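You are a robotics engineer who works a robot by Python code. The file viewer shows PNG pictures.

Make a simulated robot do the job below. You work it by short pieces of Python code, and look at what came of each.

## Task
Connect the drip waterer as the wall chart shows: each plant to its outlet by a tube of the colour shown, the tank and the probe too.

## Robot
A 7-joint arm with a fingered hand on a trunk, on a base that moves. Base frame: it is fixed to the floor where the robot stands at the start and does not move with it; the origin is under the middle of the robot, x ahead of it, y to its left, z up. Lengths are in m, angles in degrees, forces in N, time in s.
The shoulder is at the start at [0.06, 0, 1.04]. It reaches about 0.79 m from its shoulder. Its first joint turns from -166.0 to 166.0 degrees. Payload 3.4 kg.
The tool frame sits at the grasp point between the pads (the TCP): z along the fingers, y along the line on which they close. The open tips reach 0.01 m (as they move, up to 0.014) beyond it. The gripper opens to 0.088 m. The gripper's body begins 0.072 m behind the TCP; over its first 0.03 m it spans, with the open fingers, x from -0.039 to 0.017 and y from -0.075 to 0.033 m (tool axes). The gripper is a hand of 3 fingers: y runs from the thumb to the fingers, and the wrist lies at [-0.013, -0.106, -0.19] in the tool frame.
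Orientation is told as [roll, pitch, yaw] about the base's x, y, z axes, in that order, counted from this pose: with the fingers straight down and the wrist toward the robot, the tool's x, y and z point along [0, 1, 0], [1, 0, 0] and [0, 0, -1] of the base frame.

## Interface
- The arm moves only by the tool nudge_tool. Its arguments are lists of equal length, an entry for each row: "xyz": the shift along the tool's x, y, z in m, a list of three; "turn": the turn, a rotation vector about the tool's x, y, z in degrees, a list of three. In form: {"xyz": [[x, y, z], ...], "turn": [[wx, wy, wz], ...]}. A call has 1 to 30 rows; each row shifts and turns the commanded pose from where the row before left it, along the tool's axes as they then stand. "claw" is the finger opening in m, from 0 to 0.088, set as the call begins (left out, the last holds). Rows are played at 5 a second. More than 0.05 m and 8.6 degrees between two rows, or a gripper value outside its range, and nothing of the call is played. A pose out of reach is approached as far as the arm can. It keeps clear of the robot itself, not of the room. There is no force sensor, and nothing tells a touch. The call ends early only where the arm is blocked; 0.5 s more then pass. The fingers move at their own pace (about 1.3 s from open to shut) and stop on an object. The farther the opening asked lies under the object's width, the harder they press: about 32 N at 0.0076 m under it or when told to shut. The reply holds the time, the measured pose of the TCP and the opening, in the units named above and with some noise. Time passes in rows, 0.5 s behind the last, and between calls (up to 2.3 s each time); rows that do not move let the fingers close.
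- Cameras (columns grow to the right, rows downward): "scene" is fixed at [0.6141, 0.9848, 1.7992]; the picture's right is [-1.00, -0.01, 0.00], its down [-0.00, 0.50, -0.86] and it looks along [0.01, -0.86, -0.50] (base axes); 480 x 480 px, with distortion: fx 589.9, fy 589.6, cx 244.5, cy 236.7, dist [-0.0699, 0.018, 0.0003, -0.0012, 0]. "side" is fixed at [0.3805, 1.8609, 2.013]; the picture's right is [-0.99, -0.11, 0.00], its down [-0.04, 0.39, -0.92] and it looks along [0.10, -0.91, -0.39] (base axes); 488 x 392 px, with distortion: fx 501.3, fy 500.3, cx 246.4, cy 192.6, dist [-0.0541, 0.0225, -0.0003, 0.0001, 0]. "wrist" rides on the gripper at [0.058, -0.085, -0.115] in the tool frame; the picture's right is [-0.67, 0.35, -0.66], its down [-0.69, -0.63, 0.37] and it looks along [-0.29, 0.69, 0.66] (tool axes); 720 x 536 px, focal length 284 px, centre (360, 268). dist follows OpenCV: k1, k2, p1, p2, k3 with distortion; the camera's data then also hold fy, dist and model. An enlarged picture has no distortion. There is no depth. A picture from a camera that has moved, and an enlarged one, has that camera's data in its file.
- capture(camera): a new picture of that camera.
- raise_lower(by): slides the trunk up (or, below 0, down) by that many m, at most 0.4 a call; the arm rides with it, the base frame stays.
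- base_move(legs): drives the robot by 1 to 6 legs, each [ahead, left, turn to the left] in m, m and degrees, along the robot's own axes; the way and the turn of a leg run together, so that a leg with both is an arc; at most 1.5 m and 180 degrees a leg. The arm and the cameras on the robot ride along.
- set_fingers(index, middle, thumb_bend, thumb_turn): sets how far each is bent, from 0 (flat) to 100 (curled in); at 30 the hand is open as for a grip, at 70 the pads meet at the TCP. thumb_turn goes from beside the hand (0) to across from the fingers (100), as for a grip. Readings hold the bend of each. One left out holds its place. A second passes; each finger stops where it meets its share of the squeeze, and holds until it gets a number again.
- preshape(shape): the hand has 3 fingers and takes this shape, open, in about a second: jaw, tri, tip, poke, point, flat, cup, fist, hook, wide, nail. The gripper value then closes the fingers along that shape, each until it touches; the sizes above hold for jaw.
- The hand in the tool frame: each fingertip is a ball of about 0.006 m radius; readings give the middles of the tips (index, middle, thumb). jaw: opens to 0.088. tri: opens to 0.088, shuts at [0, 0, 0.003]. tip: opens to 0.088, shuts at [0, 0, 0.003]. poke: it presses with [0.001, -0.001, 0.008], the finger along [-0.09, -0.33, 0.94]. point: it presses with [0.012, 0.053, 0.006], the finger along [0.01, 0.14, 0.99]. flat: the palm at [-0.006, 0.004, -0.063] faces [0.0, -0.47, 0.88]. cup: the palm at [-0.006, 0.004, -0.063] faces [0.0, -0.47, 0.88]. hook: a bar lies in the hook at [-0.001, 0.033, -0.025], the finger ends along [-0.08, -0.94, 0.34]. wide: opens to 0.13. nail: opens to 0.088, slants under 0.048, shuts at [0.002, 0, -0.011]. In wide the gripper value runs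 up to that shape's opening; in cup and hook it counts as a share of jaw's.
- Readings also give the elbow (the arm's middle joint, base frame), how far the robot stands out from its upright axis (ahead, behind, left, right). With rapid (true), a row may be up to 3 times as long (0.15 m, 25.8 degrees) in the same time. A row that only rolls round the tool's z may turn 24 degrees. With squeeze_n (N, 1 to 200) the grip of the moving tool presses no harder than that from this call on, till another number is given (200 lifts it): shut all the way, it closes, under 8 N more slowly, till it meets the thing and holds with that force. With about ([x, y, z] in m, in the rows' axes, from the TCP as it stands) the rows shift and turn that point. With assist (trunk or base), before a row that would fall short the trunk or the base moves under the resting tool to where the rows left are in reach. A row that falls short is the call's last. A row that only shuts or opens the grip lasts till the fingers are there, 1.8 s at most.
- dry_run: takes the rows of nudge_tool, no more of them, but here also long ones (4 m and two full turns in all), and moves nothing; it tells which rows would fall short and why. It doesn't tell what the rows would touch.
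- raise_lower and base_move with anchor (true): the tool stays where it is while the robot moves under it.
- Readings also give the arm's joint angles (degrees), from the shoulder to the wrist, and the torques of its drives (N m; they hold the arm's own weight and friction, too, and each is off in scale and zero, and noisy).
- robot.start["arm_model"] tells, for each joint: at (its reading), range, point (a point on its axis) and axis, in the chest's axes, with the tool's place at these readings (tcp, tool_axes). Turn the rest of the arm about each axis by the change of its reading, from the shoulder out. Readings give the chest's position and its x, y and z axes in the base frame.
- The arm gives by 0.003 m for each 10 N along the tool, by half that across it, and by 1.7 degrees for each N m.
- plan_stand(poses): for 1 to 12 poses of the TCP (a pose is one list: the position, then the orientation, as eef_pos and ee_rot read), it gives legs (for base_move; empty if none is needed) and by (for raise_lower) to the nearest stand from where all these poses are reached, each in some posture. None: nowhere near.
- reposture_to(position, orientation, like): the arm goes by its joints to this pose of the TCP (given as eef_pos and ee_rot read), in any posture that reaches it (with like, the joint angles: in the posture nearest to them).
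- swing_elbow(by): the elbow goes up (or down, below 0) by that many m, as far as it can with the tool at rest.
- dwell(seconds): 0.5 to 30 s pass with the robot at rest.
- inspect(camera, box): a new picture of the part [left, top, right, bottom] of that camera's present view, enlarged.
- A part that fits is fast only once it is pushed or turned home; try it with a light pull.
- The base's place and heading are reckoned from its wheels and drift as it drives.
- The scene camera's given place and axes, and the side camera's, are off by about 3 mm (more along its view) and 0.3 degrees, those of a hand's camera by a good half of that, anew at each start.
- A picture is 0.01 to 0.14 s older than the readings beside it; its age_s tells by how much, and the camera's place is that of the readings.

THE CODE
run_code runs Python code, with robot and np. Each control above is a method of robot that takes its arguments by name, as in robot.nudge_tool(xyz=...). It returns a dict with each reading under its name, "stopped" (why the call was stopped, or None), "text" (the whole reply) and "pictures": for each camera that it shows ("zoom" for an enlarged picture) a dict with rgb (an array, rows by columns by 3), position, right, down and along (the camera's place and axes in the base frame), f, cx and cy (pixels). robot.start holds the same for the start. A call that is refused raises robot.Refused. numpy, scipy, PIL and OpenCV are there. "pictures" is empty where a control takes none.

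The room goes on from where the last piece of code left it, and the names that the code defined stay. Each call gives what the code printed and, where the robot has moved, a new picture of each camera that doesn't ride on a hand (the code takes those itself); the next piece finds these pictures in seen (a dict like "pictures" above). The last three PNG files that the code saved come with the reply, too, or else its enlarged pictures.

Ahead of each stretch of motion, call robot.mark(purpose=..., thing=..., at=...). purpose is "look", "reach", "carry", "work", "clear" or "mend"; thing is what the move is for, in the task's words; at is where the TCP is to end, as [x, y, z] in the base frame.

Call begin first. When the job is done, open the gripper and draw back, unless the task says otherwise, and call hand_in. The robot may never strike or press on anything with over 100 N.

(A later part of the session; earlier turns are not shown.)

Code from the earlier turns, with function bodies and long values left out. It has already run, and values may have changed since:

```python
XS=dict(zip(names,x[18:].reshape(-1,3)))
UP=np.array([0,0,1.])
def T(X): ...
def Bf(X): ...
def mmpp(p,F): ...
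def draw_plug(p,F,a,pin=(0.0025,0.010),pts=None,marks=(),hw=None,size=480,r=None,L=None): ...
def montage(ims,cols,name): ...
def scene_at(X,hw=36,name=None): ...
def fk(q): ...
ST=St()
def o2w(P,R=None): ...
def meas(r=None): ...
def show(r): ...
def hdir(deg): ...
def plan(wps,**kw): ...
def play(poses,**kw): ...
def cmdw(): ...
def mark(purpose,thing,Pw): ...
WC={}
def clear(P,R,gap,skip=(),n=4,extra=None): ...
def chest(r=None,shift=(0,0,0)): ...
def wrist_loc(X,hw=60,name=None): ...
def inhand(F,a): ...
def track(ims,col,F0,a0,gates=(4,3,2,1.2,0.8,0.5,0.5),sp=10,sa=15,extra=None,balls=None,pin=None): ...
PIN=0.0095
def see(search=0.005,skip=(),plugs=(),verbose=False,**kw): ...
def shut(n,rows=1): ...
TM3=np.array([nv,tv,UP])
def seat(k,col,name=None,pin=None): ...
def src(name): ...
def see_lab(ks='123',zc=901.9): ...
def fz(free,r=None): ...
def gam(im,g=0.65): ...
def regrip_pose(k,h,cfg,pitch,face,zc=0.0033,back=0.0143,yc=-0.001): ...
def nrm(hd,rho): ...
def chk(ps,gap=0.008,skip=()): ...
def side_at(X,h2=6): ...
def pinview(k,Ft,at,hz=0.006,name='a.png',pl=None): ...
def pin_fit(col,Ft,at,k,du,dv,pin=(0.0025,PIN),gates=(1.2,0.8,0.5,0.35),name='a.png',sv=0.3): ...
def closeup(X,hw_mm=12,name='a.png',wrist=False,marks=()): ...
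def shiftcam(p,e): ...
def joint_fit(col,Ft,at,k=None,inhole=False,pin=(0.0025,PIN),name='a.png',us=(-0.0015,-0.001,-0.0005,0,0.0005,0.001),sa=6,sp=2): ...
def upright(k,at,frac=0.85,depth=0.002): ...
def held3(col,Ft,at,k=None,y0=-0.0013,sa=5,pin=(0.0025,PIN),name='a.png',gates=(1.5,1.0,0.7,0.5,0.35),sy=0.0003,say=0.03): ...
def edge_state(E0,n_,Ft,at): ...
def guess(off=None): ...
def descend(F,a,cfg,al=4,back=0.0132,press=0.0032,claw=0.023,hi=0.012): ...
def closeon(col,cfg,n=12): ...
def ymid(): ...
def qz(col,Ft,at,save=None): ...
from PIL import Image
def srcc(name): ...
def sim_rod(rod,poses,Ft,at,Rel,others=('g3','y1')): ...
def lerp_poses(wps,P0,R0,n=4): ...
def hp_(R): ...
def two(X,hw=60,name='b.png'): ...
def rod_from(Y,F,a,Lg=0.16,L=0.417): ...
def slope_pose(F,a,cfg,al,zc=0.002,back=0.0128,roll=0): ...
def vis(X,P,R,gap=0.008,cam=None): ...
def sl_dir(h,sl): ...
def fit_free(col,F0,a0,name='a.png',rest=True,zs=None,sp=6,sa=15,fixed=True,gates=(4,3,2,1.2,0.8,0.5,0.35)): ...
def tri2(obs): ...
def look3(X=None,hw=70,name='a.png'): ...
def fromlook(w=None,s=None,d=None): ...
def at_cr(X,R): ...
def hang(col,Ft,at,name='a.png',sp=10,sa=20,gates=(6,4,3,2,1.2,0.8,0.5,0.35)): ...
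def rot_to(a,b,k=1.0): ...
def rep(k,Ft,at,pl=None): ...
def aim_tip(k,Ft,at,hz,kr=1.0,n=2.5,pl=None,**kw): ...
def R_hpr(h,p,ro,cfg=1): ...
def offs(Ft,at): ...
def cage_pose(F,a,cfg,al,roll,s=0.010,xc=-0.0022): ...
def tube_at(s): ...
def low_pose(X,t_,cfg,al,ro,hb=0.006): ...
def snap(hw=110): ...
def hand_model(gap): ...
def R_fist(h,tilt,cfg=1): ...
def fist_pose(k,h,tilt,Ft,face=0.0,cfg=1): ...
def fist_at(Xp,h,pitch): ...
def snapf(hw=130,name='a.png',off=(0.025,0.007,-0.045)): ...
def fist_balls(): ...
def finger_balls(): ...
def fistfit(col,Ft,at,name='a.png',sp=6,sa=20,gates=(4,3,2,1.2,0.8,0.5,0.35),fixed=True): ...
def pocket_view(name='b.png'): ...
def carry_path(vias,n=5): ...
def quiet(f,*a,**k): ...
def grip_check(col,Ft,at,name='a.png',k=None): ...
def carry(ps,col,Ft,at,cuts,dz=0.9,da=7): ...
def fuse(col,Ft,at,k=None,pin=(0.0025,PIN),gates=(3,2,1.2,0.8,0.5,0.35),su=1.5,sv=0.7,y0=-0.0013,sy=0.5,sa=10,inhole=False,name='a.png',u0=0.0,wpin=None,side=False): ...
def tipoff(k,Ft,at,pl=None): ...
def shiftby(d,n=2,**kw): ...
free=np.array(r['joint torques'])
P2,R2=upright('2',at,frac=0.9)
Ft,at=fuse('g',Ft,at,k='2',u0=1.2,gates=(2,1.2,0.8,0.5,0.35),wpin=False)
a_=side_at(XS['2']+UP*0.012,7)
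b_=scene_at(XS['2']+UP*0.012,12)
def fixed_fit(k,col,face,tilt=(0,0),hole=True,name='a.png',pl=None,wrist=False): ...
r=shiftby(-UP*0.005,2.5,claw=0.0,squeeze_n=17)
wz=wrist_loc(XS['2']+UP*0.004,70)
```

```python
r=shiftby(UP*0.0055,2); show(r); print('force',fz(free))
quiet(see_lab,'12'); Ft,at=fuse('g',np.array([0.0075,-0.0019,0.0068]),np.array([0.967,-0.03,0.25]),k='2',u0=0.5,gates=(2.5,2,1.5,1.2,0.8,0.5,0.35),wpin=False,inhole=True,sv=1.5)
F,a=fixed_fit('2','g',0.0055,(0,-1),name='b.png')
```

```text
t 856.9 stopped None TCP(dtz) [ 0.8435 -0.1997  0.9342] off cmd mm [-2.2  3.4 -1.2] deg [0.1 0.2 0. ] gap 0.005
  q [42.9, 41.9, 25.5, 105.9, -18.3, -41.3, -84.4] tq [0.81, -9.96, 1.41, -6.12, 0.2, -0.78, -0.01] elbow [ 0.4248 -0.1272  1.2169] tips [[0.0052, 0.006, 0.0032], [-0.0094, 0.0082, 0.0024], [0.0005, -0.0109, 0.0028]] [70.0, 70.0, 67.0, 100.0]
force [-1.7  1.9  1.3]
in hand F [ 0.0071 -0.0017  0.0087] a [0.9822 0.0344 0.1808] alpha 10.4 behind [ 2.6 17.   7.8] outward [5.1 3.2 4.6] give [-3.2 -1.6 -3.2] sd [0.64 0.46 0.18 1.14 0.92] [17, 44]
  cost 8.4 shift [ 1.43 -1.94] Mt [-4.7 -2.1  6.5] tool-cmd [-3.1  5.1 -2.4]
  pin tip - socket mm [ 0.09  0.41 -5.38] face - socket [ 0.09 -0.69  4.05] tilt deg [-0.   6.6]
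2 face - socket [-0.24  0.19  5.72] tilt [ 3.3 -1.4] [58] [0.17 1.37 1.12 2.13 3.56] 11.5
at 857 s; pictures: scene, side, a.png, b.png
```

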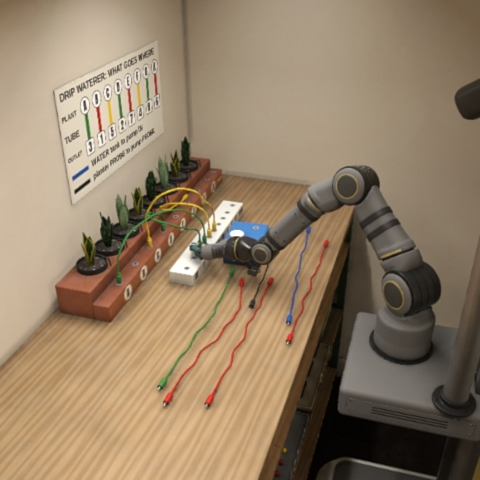

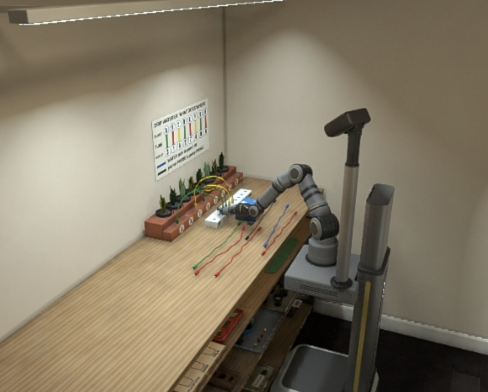

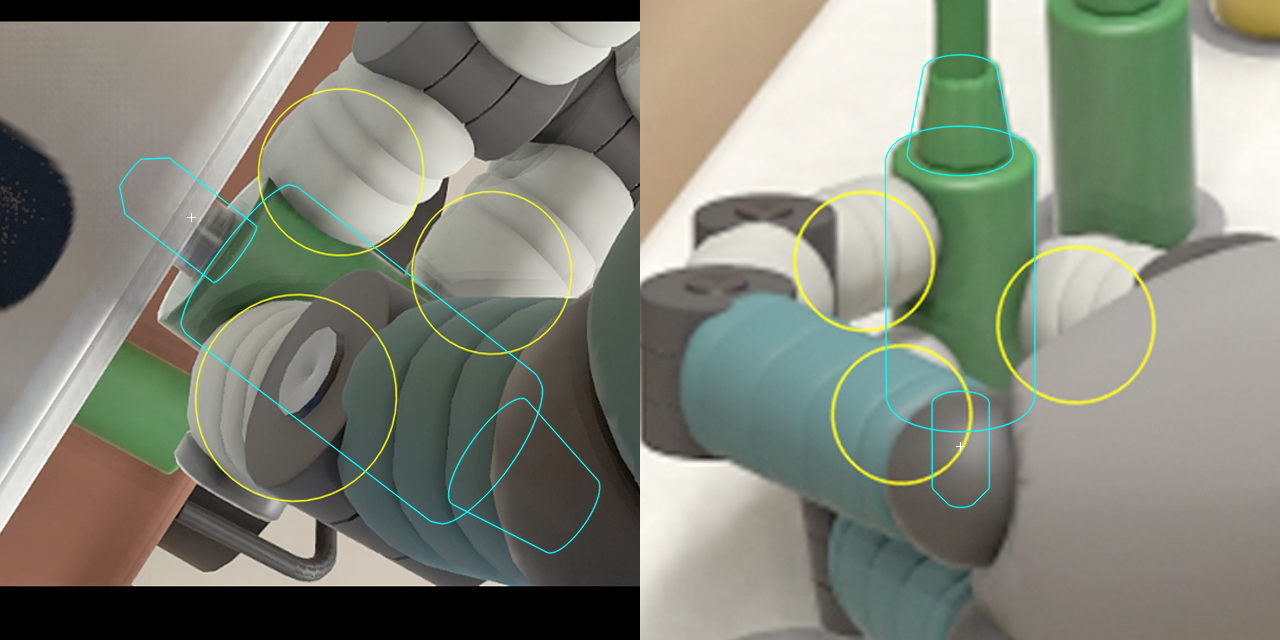

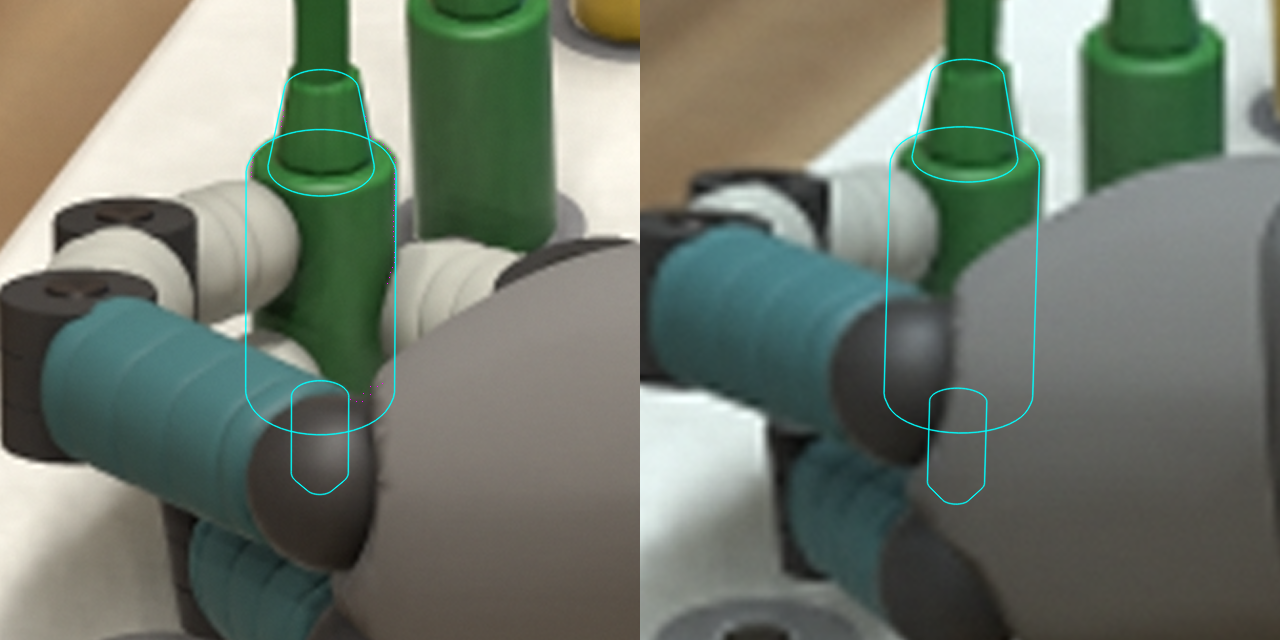

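```python
OFF2=Bf([-0.001,0.0024,-0.0007])
Pg,Rg=regrip_pose('2',-46,1,13,0.0058,zc=0.0030,back=0.0152)
mark('work','green plug in outlet 2',Pg); Pc,Rc=cmdw()
r=quiet(play,plan([(Pc,Rc,1.5),(Pg-OFF2,Rg,3)]),claw=0.018,squeeze_n=7); show(r); free=np.array(r['joint torques'])
guess(OFF2); Ft,at=inhand(XS['2']+UP*0.0058,-UP)
Ft,at=fuse('g',Ft,at,k='2',gates=(2.5,2,1.5,1.2,0.8,0.5,0.35),wpin=False,sy=3,sv=1.5,inhole=True)
```

```text
t 859.5 stopped None TCP(dtz) [ 0.8462 -0.2002  0.9412] off cmd mm [0.6 1.9 1. ] deg [ 0.1 -0.2 -0.3] gap 0.0192
  q [42.4, 41.6, 25.7, 105.9, -15.8, -41.5, -89.2] tq [0.35, -9.99, 2.31, -5.01, -0.06, -0.83, 0.07] elbow [ 0.4236 -0.1291  1.2159] tips [[0.0047, 0.0142, 0.0029], [-0.0091, 0.0151, 0.003], [0.0005, -0.0157, 0.0024]] [62.0, 62.0, 61.0, 100.0]
loc [] cost 0 tool-reading mm [-0.8 -0.9 -0. ] tool-cmd [-0.3  1.   1. ] sd [1. 1. 1.] rot [0. 0. 0.]
in hand F [ 0.0131 -0.0015  0.0072] a [ 0.9758 -0.0017  0.2186] alpha 12.6 behind [ 9.2 22.6 13.3] outward [ 2.4 -0.8  1.9] give [3.4 4.1 1. ] sd [0.51 0.29 0.13 0.3  0.47] [87, 86]
  cost 15.8 shift [ 0.1  -1.37] Mt [ 1.4 -1.5  4.6] tool-cmd [-1.4  3.  -1.9]
  pin tip - socket mm [-0.25 -0.07 -5.37] face - socket [-0.23 -0.16  4.13] tilt deg [-0.1  0.5]
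at 859 s; pictures: scene, side, a.png
```

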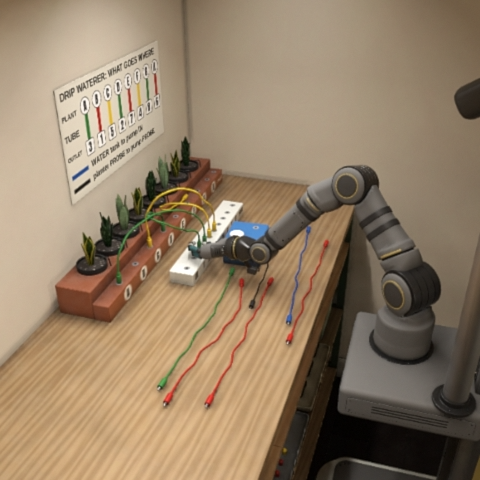

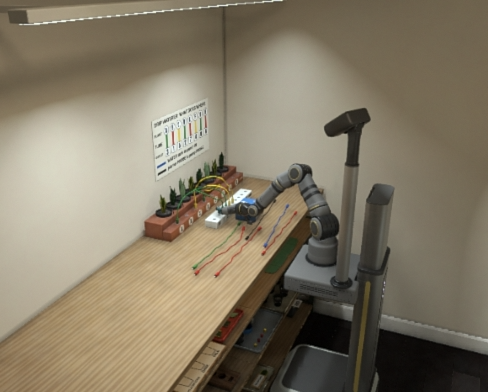

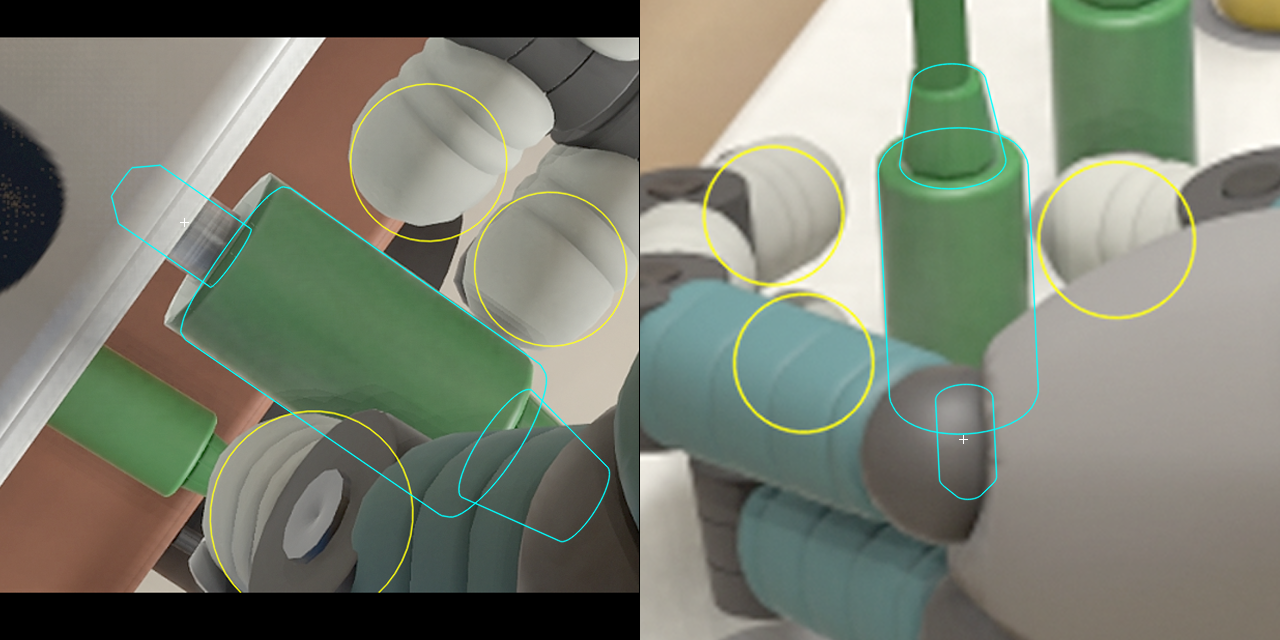

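```python
Pw,Rw=WC['tool']; r=shiftby(Rw[:,2]*0.0011-UP*0.001,1.5); free=np.array(r['joint torques']); quiet(shut,7); quiet(shut,16); r=shut(24)
def press_home(k,col,steps=(0.009,0.005,0.0035),lat=None):
    lat=np.zeros(3) if lat is None else lat; tot=0
    for s in steps:
        z0=T(o2w(*meas())[0])[2]; r=shiftby(-UP*s+lat*s/sum(steps),2); tot+=s; z1=T(o2w(*meas())[0])[2]; f=fz(free)
        print('push',round(tot*1000,1),'dz',round((z1-z0)*1000,1),'z',round(z1,4),'force',f,'gap',r['finger_gap'],r['fingertips'],r['stopped'])
        if r['stopped'] or f[2]>20: break
    return tot
tot=press_home('2','g',lat=Bf([0,-0.001,0]))
F,a=fixed_fit('2','g',0.001,(0,0)); quiet(see); wz=wrist_loc(XS['2']+UP*0.004,70); Image.fromarray(np.asarray(gam(wz['rgb']))).resize((1080,804),Image.LANCZOS).save('b.png')
```

```text
t 862.4 stopped None TCP(dtz) [ 0.8467 -0.2017  0.9391] off cmd mm [0.4 1.2 0.1] deg [ 0.1 -0.2 -0.3] gap 0.0074
  q [42.5, 41.8, 25.7, 105.8, -16.0, -41.6, -89.1] tq [0.49, -9.4, 1.82, -5.21, 0.01, -0.77, 0.02] elbow [ 0.4236 -0.1252  1.2193] tips [[0.0047, 0.009, 0.003], [-0.0093, 0.0099, 0.0025], [0.0002, -0.0108, 0.0024]] [67.0, 67.0, 66.0, 100.0]
push 9.0 dz -3.2 z 0.9359 force [ 6.3 -0.5 12.5] gap 0.0071 [[0.0038, 0.0089, 0.0033], [-0.0093, 0.0099, 0.0025], [-0.0033, -0.0099, 0.002]] None
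push 14.0 dz -2.3 z 0.9336 force [ 8.9 -1.4 22. ] gap 0.0065 [[0.0064, 0.0081, 0.0032], [-0.0078, 0.0114, 0.004], [-0.0034, -0.009, 0.0024]] None
2 face - socket [0.17 2.78 7.92] tilt [  1.4 -17.1] [65] [0.11 0.83 0.64 0.9  1.42] 19.3
at 865 s; pictures: scene, side, a.png, b.png
```

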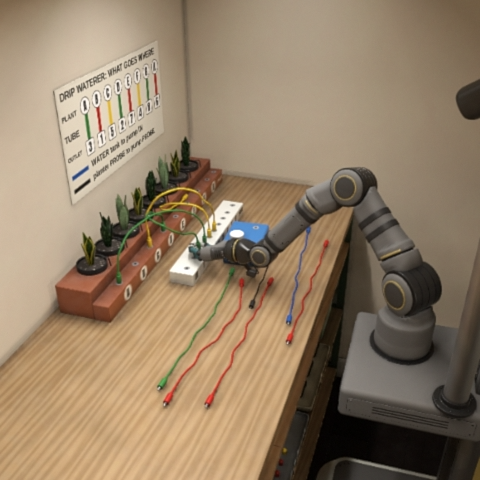

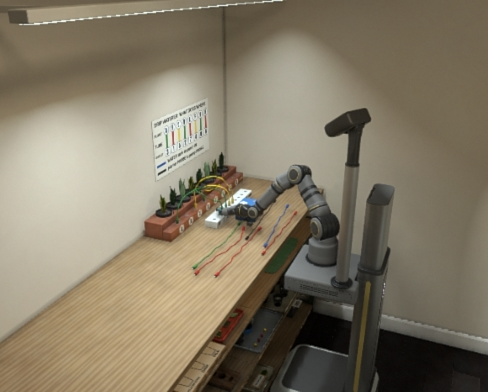

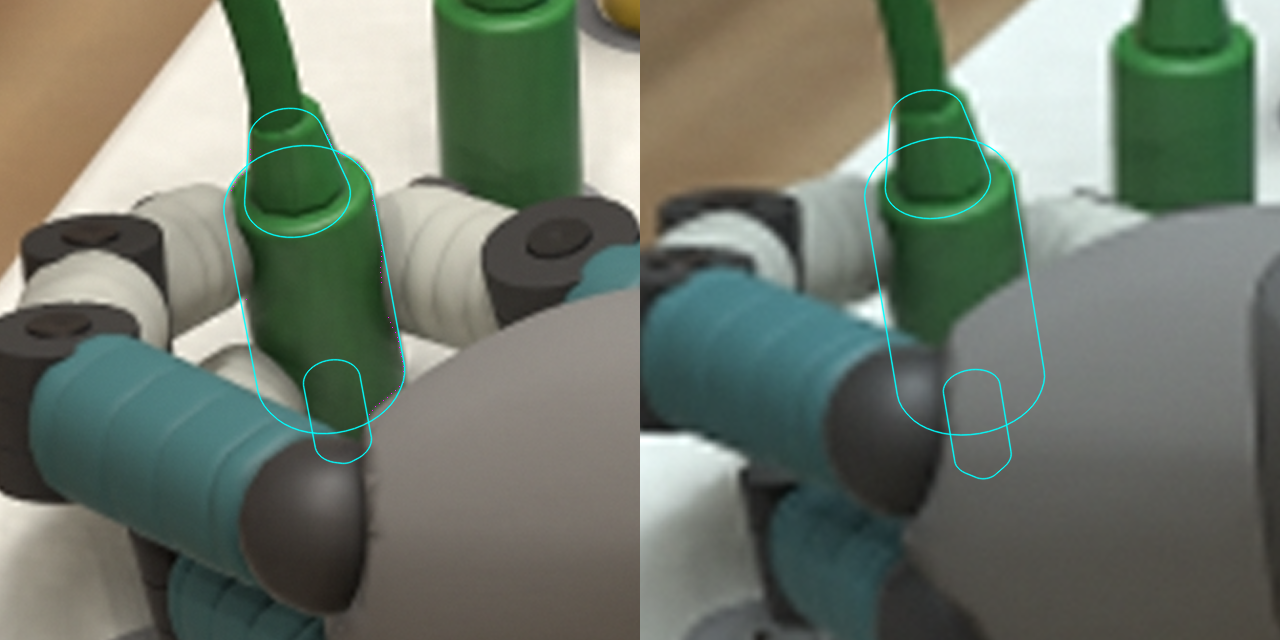

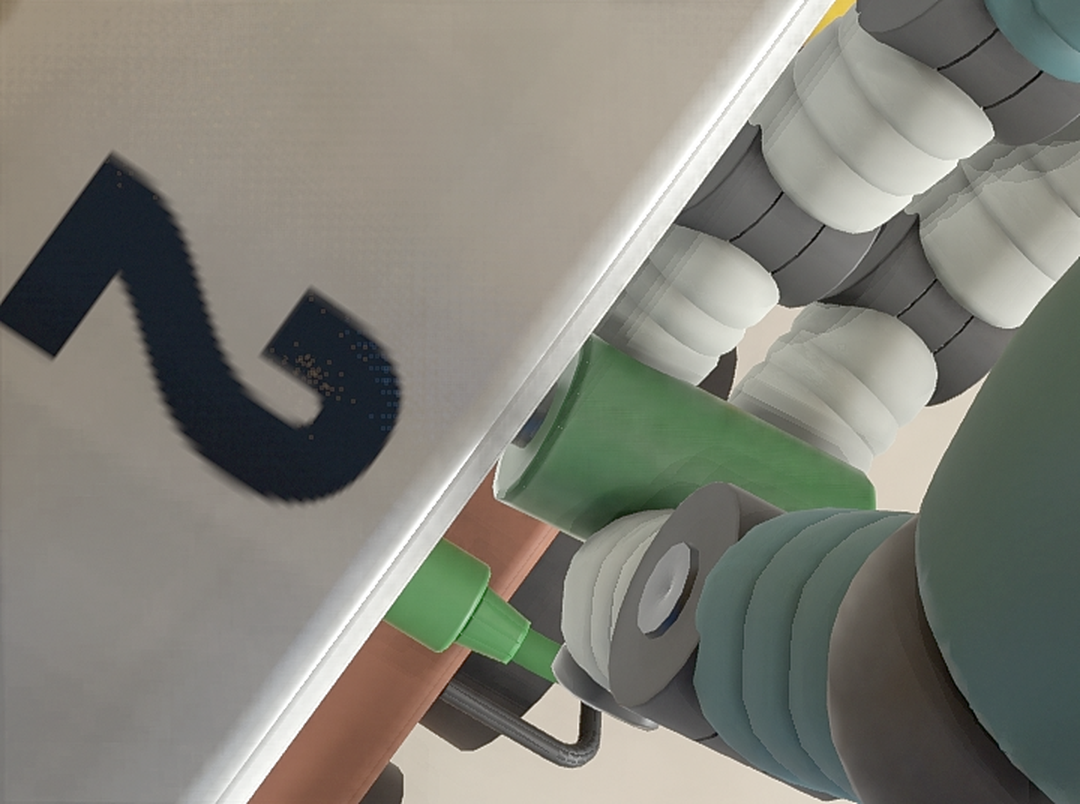

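```python
show(ST.last)
r=shiftby(Bf([-0.0015,-0.004,0.0]),3); show(r); print('force',fz(free))
F,a=fixed_fit('2','g',0.003,(0,-2)); quiet(see); wz=wrist_loc(XS['2']+UP*0.004,70); Image.fromarray(np.asarray(gam(wz['rgb']))).resize((1080,804),Image.LANCZOS).save('b.png')
```

```text
t 864.5 stopped None TCP(dtz) [ 0.8478 -0.1994  0.9336] off cmd mm [1.5 4.3 8.6] deg [-0.4 -0.9 -0.1] gap 0.0065
  q [41.9, 43.5, 25.2, 105.0, -16.4, -43.2, -89.5] tq [1.6, -0.12, -2.25, 3.96, 0.78, 4.53, 0.63] elbow [ 0.4315 -0.1246  1.2143] tips [[0.0064, 0.0081, 0.0032], [-0.0078, 0.0114, 0.004], [-0.0034, -0.009, 0.0024]] [68.0, 66.0, 66.0, 100.0]
t 865.7 stopped None TCP(dtz) [ 0.8473 -0.1999  0.9327] off cmd mm [2.5 7.8 7.7] deg [-0.3 -0.8  0.2] gap 0.0062
  q [42.2, 43.7, 25.2, 104.9, -17.3, -43.1, -89.0] tq [4.08, -2.1, -3.73, 2.42, 1.15, 3.8, 0.41] elbow [ 0.4337 -0.1265  1.2094] tips [[0.0059, 0.009, 0.0029], [-0.0082, 0.0113, 0.0031], [-0.0062, -0.0079, 0.0016]] [68.0, 65.0, 66.0, 100.0]
force [11.9  1.8 18.2]
2 face - socket [0.54 1.79 5.86] tilt [ -1.6 -14.2] [60] [0.09 0.53 0.39 0.86 0.9 ] 10.4
at 866 s; pictures: scene, side, a.png, b.png
```

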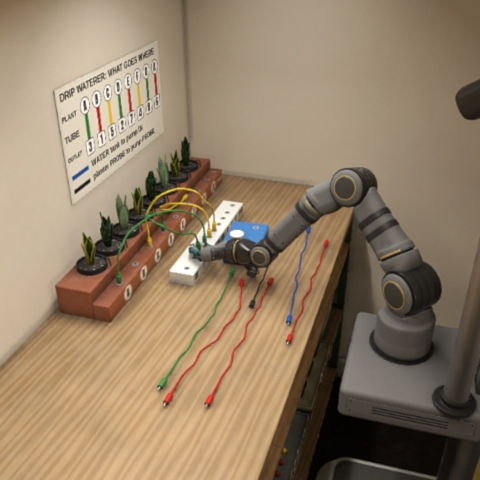

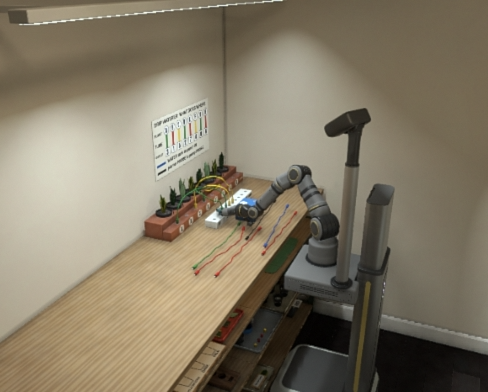

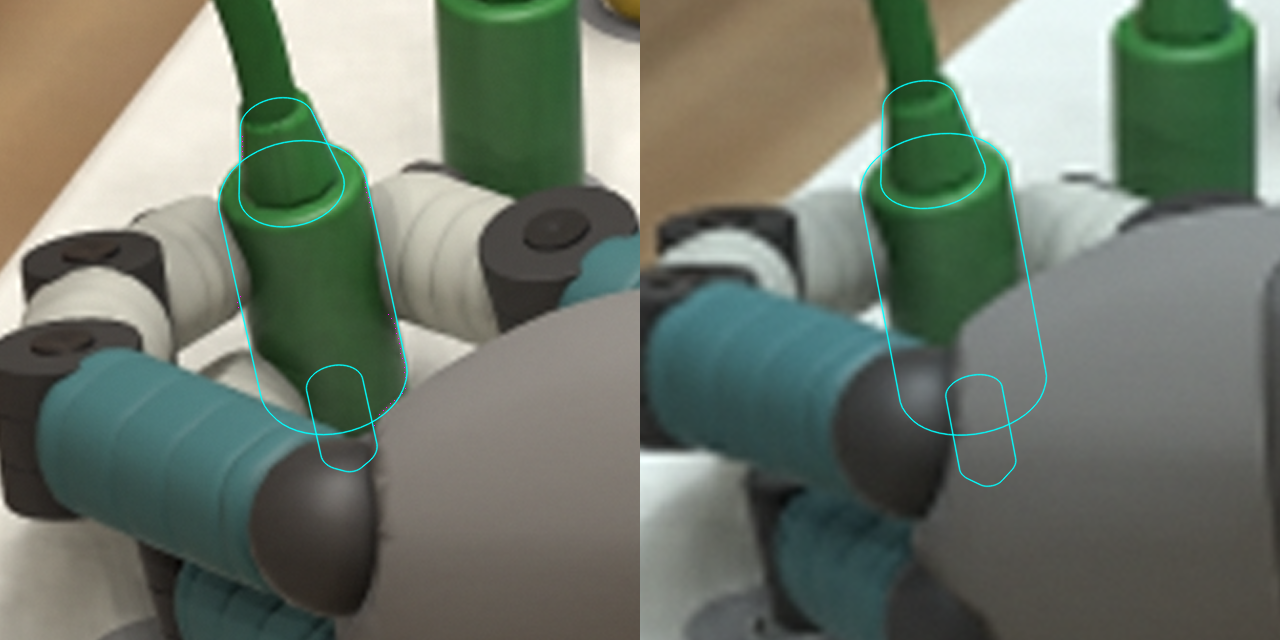

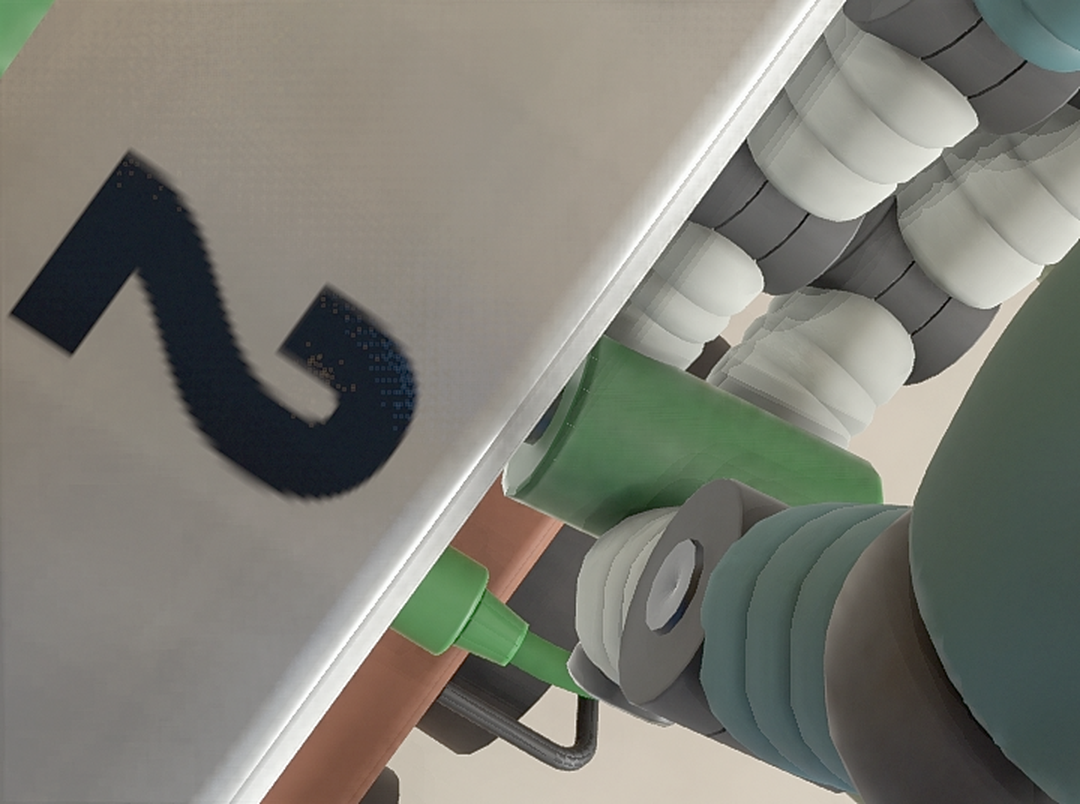

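```python
qa=np.array([42.5,41.8,25.7,105.8,-16.0,-41.6,-89.1]); qb=np.array([41.9,43.5,25.2,105.0,-16.4,-43.2,-89.5]); dtau=np.array([1.6,-0.12,-2.25,3.96,0.78,4.53,0.63])-np.array([0.49,-9.4,1.82,-5.21,0.01,-0.77,0.02])
def jac(q):
    c,Rc_=chest(); p,R,pts,axs=fk(np.array(q)); return np.vstack([(np.cross(axs,p-pts)@(TM3@Rc_).T).T,(axs@(TM3@Rc_).T).T])
J=jac(qa); dq=np.degrees(np.linalg.pinv(J)@np.array([0,-0.001,-0.014,0,0,0])); print('dq cmd',np.round(dq,2),'err',np.round(qb-qa-dq,2),'deg/Nm',np.round(-(qb-qa-dq)/dtau,3)); print('JT*F',np.round(J[:3].T@np.array([0,0,-22]),1),dtau)
r=shiftby(Bf([0.0012,0.0032,0.0085]),3); show(r); print('force',fz(free))
r=shiftby(Bf([0.0003,0.0015,0.0055]),3,claw=0.018,squeeze_n=7); show(r); print('force',fz(free))
F,a=fixed_fit('2','g',0.004,(0,0)); quiet(see); wz=wrist_loc(XS['2']+UP*0.004,70); Image.fromarray(np.asarray(gam(wz['rgb']))).resize((1080,804),Image.LANCZOS).save('b.png')
```

```text
dq cmd [-0.3   2.34 -0.54 -0.58 -0.47 -1.57 -0.56] err [-0.3  -0.64  0.04 -0.22  0.07 -0.03  0.16] deg/Nm [ 0.268  0.069  0.009  0.024 -0.088  0.005 -0.266]
JT*F [-0.  12.3 -3.5  8.8  0.8  4.6  0.6] [ 1.11  9.28 -4.07  9.17  0.77  5.3   0.61]
t 867.1 stopped None TCP(dtz) [ 0.847  -0.201   0.9346] off cmd mm [0.9 3.4 1.1] deg [ 0.  -0.3  0.1] gap 0.0062
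  q [42.1, 42.6, 25.2, 105.3, -16.6, -42.0, -88.8] tq [1.88, -8.8, 0.0, -4.15, 0.39, 0.11, 0.02] elbow [ 0.4282 -0.128   1.216 ] tips [[0.0066, 0.0097, 0.0028], [-0.0082, 0.0113, 0.0031], [-0.0036, -0.0093, 0.0011]] [67.0, 65.0, 66.0, 100.0]
force [4.4 1.7 3.3]
t 869.1 stopped None TCP(dtz) [ 0.8467 -0.2014  0.9391] off cmd mm [0.3 1.5 0.1] deg [ 0.1 -0.  -0.2] gap 0.0196
  q [41.9, 41.8, 25.1, 105.5, -16.2, -41.4, -88.8] tq [0.38, -9.97, 2.22, -5.09, -0.08, -0.77, 0.12] elbow [ 0.4281 -0.1254  1.2182] tips [[0.0053, 0.0154, 0.0031], [-0.0092, 0.0145, 0.0026], [0.0001, -0.0158, 0.0021]] [62.0, 62.0, 62.0, 100.0]
force [ 3.3 -1.  -0.4]
2 face - socket [0.13 0.55 4.54] tilt [-2.  -6.7] [93] [0.13 1.29 1.11 2.92 2.65] 17.3
at 869 s; pictures: scene, side, a.png, b.png
```

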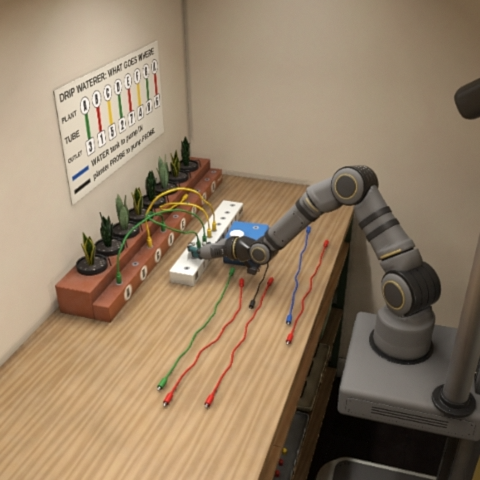

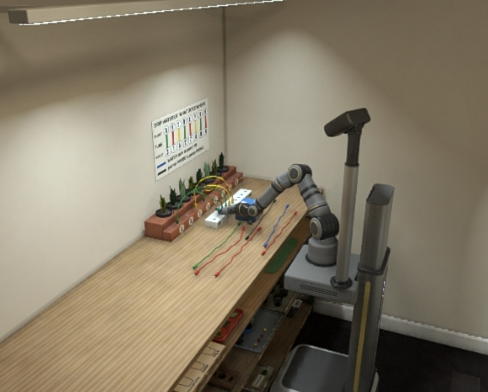

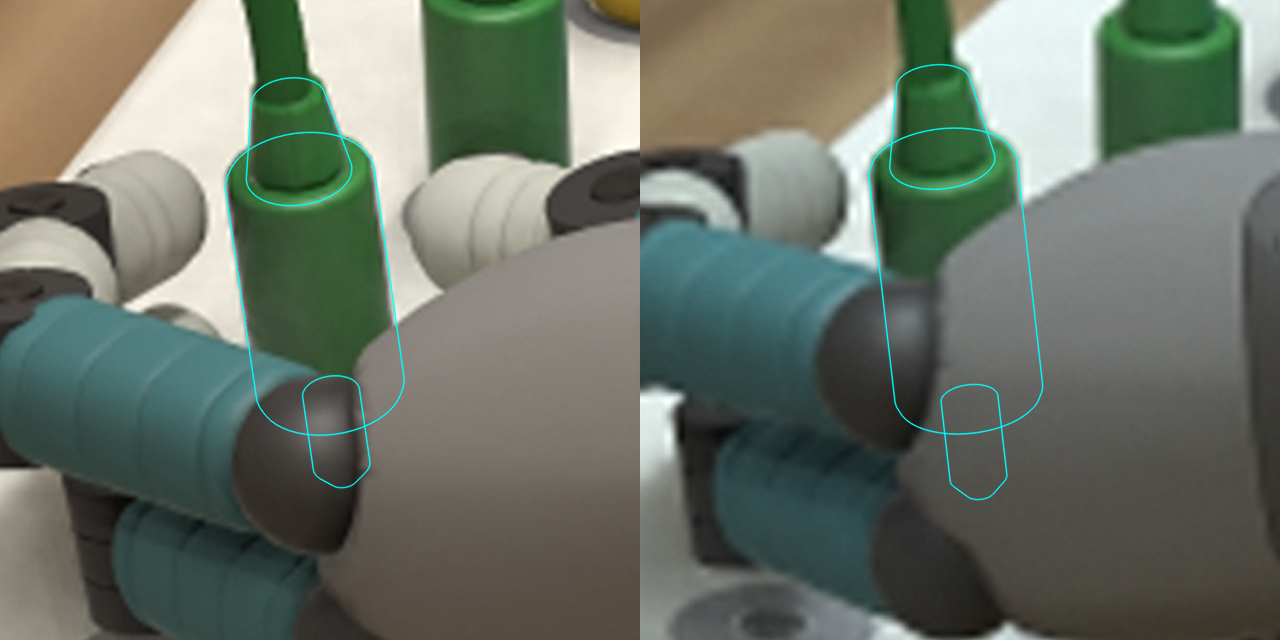

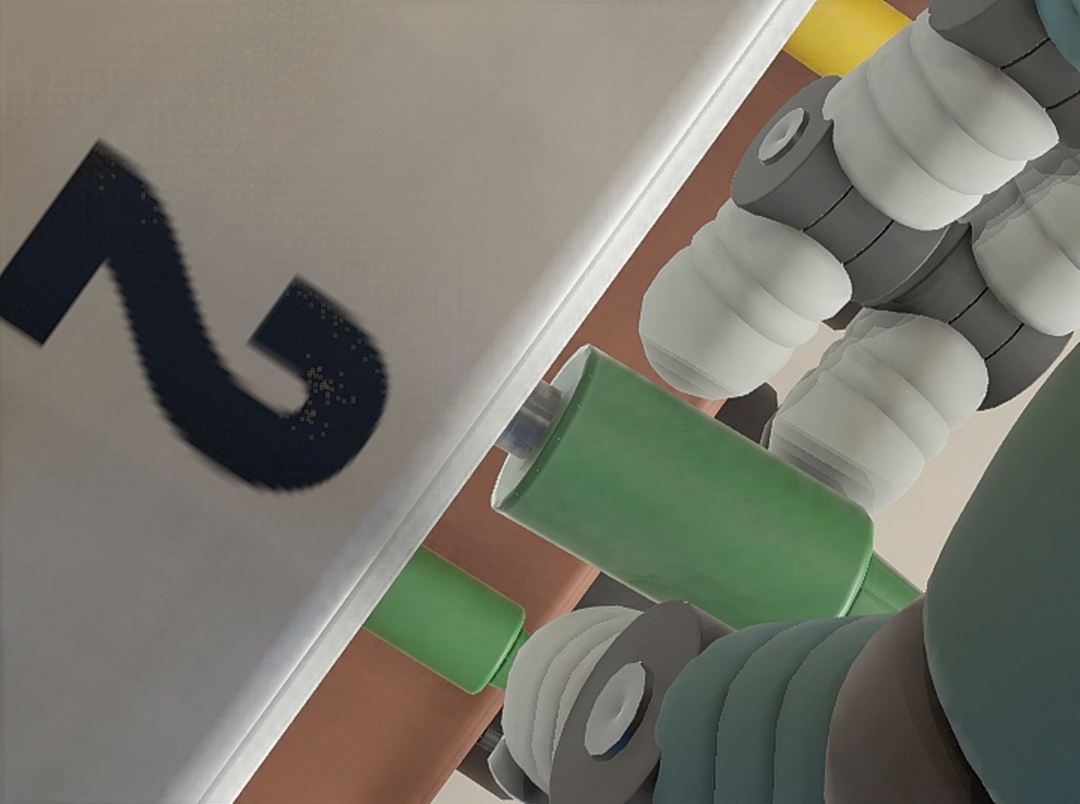

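```python
def rd(): return T(o2w(*meas())[0])
def press_home(steps=(0.005,0.003,0.003,0.003,0.002),ff=(0,0),bias=(0,0),fmax=21,kfb=1.0):
    p0=rd(); tot=0; err=np.zeros(2); aim=p0[:2]+np.array(bias); err=p0[:2]-aim; fp=0
    for s in steps:
        z0=rd()[2]; l=np.array(ff)*s-kfb*np.clip(err,-0.0012,0.0012); r=shiftby(Bf([l[0],l[1],-s]),1.5); tot+=s; p=rd(); err=p[:2]-aim; f=fz(free); tp=np.array(r['fingertips'])*1000
        print('push',round(tot*1000,1),'dz',round((p[2]-z0)*1000,1),'z',round(p[2],4),'drift',np.round((p-p0)[:2]*1000,1),'force',f,'gap',r['finger_gap'],'tip x',tp[:,0],r['stopped'])
        if r['stopped'] or f[2]>fmax: break
    return tot
mark('work','green plug in outlet 2',WC['tool'][0]-UP*0.005)
r=shiftby(Bf([-0.0003,-0.0008,-0.0007]),1.5); free=np.array(r['joint torques']); quiet(shut,7); quiet(shut,16); r=shut(26)
tot=press_home(ff=(-0.08,-0.28),bias=(-0.0003,-0.0007))
F,a=fixed_fit('2','g',0.001,(0,0)); quiet(see); wz=wrist_loc(XS['2']+UP*0.004,70); Image.fromarray(np.asarray(gam(wz['rgb']))).resize((1080,804),Image.LANCZOS).save('b.png')
```

```text
t 872.2 stopped None TCP(dtz) [ 0.8469 -0.2024  0.939 ] off cmd mm [0.8 1.4 0.7] deg [ 0.2 -0.1 -0.1] gap 0.0076
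  q [42.1, 41.8, 25.1, 105.5, -16.4, -41.3, -88.6] tq [0.33, -9.38, 2.22, -5.36, -0.05, -0.75, 0.06] elbow [ 0.4258 -0.1231  1.2195] tips [[0.0065, 0.0092, 0.0029], [-0.0089, 0.0105, 0.0028], [-0.0005, -0.009, 0.0022]] [67.0, 67.0, 66.0, 100.0]
push 5.0 dz -2.0 z 0.937 drift [-0.9 -0.8] force [10.9 -1.   8.3] gap 0.0071 tip x [ 6.5 -8.9 -0.9] None
push 8.0 dz -0.4 z 0.9366 drift [-0.4 -0.7] force [ 9.  -0.4 14.5] gap 0.0069 tip x [ 6.5 -6.3 -0.6] None
push 11.0 dz -4.3 z 0.9323 drift [ 0.9 -2. ] force [11.7 -1.2 11.5] gap 0.007 tip x [ 6.5 -6.3  0.2] None
push 14.0 dz -1.1 z 0.9312 drift [-0.3 -2.5] force [10.2 -1.9 13.9] gap 0.0074 tip x [  2.8 -10.2  -0.8] None
push 16.0 dz -0.2 z 0.931 drift [-0.4 -2.4] force [14.6 -3.9 16.8] gap 0.0075 tip x [ 2.8 -9.8 -0.8] None
2 face - socket [-1.16  2.69  6.7 ] tilt [ 10.8 -19.3] [56] [0.13 0.88 0.7  0.65 1.43] 17.7
at 876 s; pictures: scene, side, a.png, b.png
```

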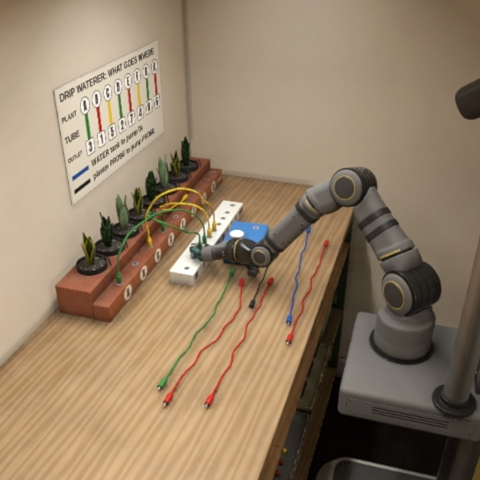

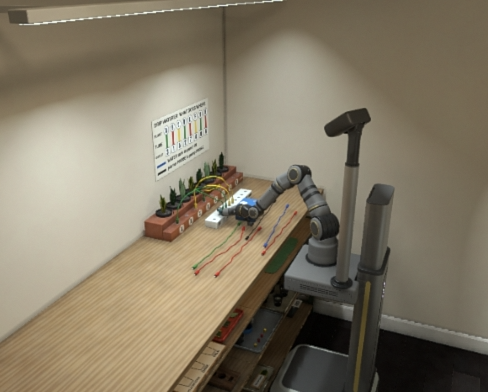

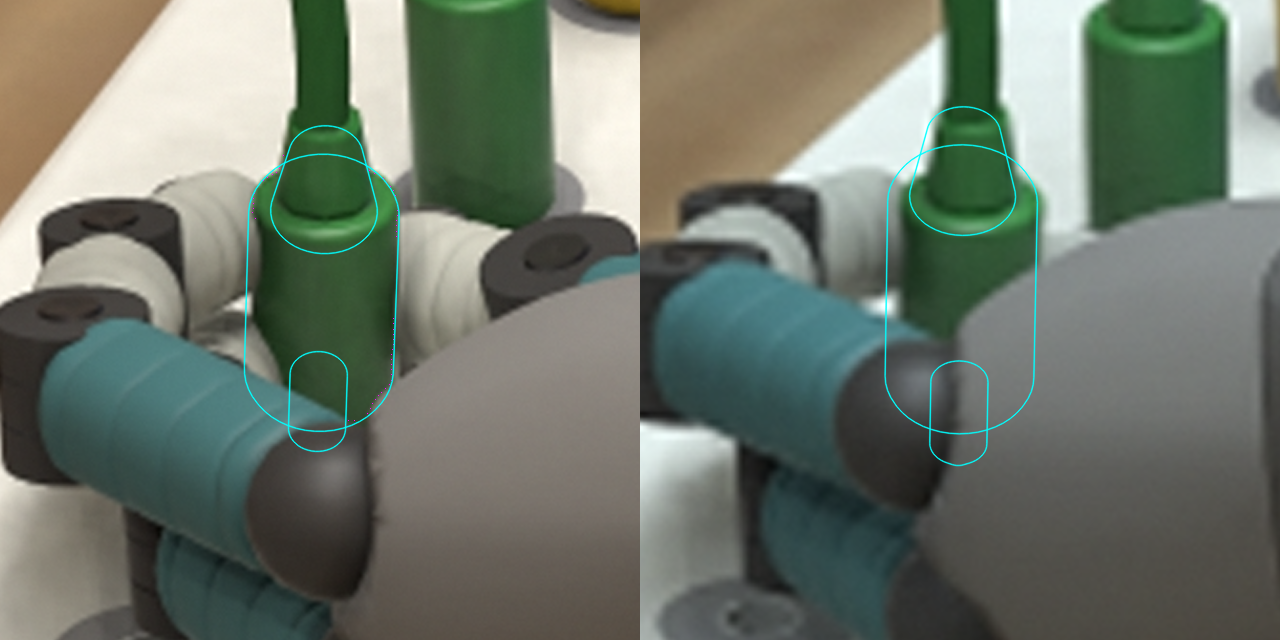

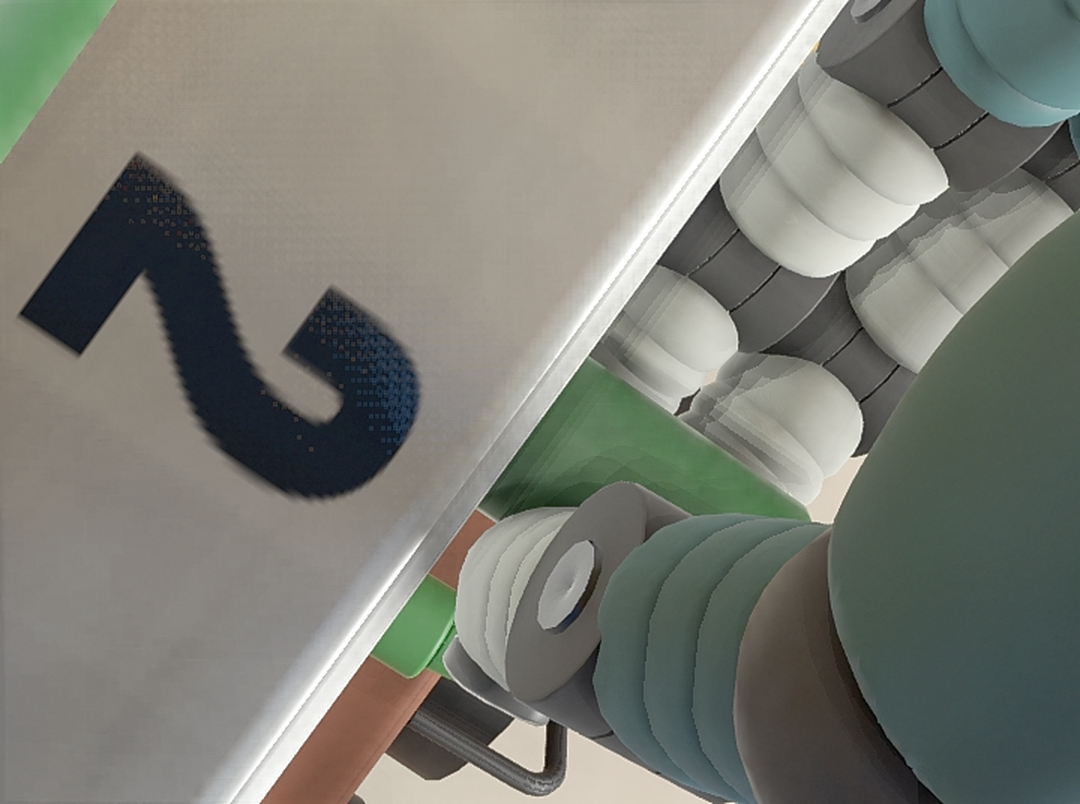

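```python
Pc,Rc=cmdw(); r=quiet(play,plan([(Bf([.8461,-.2044,.9308]),Rc,2)])); print('unloaded',rd(),fz(free)); z0=rd()[2]
r=shiftby(UP*0.003,1.5); print('pull',round((rd()[2]-z0)*1000,1),fz(free))
r=shiftby(-UP*0.002,1); mark('clear','green plug in outlet 2',WC['tool'][0]-hdir(-46)*0.03+UP*0.02)
Pc,Rc=cmdw(); r=quiet(play,plan([(Pc,Rc,2),(Pc-hdir(-46)*0.028+UP*0.012,Rc,3),(Pc-hdir(-46)*0.05+UP*0.045,Rc,2)]),claw=0.022,squeeze_n=8); show(r); guess()
montage([seat('2','g'),seat('3','g'),seat('D','g')],3,'a.png'); two(Bf([.88,-.12,.98]),70)
```

```text
unloaded [ 0.8465 -0.2043  0.9316] [ 9.2 -3.7  4.1]
pull 1.5 [ 6.6 -3.4 -1.8]
t 881.9 stopped None TCP(dtz) [ 0.8107 -0.168   0.9775] off cmd mm [-0.6  0.4  0.7] deg [ 0.  -0.1 -0.1] gap 0.0222
  q [41.3, 28.3, 26.2, 118.3, -10.5, -42.3, -87.9] tq [0.18, -8.48, 1.83, -5.19, 0.01, -0.76, 0.06] elbow [ 0.3921 -0.0899  1.2579] tips [[0.0047, 0.016, 0.0036], [-0.0096, 0.0169, 0.0024], [-0.0003, -0.0179, 0.0025]] [60.0, 60.0, 60.0, 100.0]
loc [] cost 0 tool-reading mm [-0.6 -0.3  0.6] tool-cmd [-1.2  0.1  1.3] sd [1. 1. 1.] rot [0. 0. 0.]
2 face - socket [-0.46 -0.11 -0.65] tilt [4. 0.] [26] [0.24 0.38 0.26 0.79 1.63]
3 face - socket [ 0.19  0.08 -0.7 ] tilt [ 0.9 -0.3] [112] [0.05 0.35 0.27 0.58 0.52]
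D face - socket [-0.06 -0.03 -0.45] tilt [0.9 0. ] [121] [0.08 0.35 0.21 0.57 0.63]
at 882 s; pictures: scene, side, a.png, b.png
```

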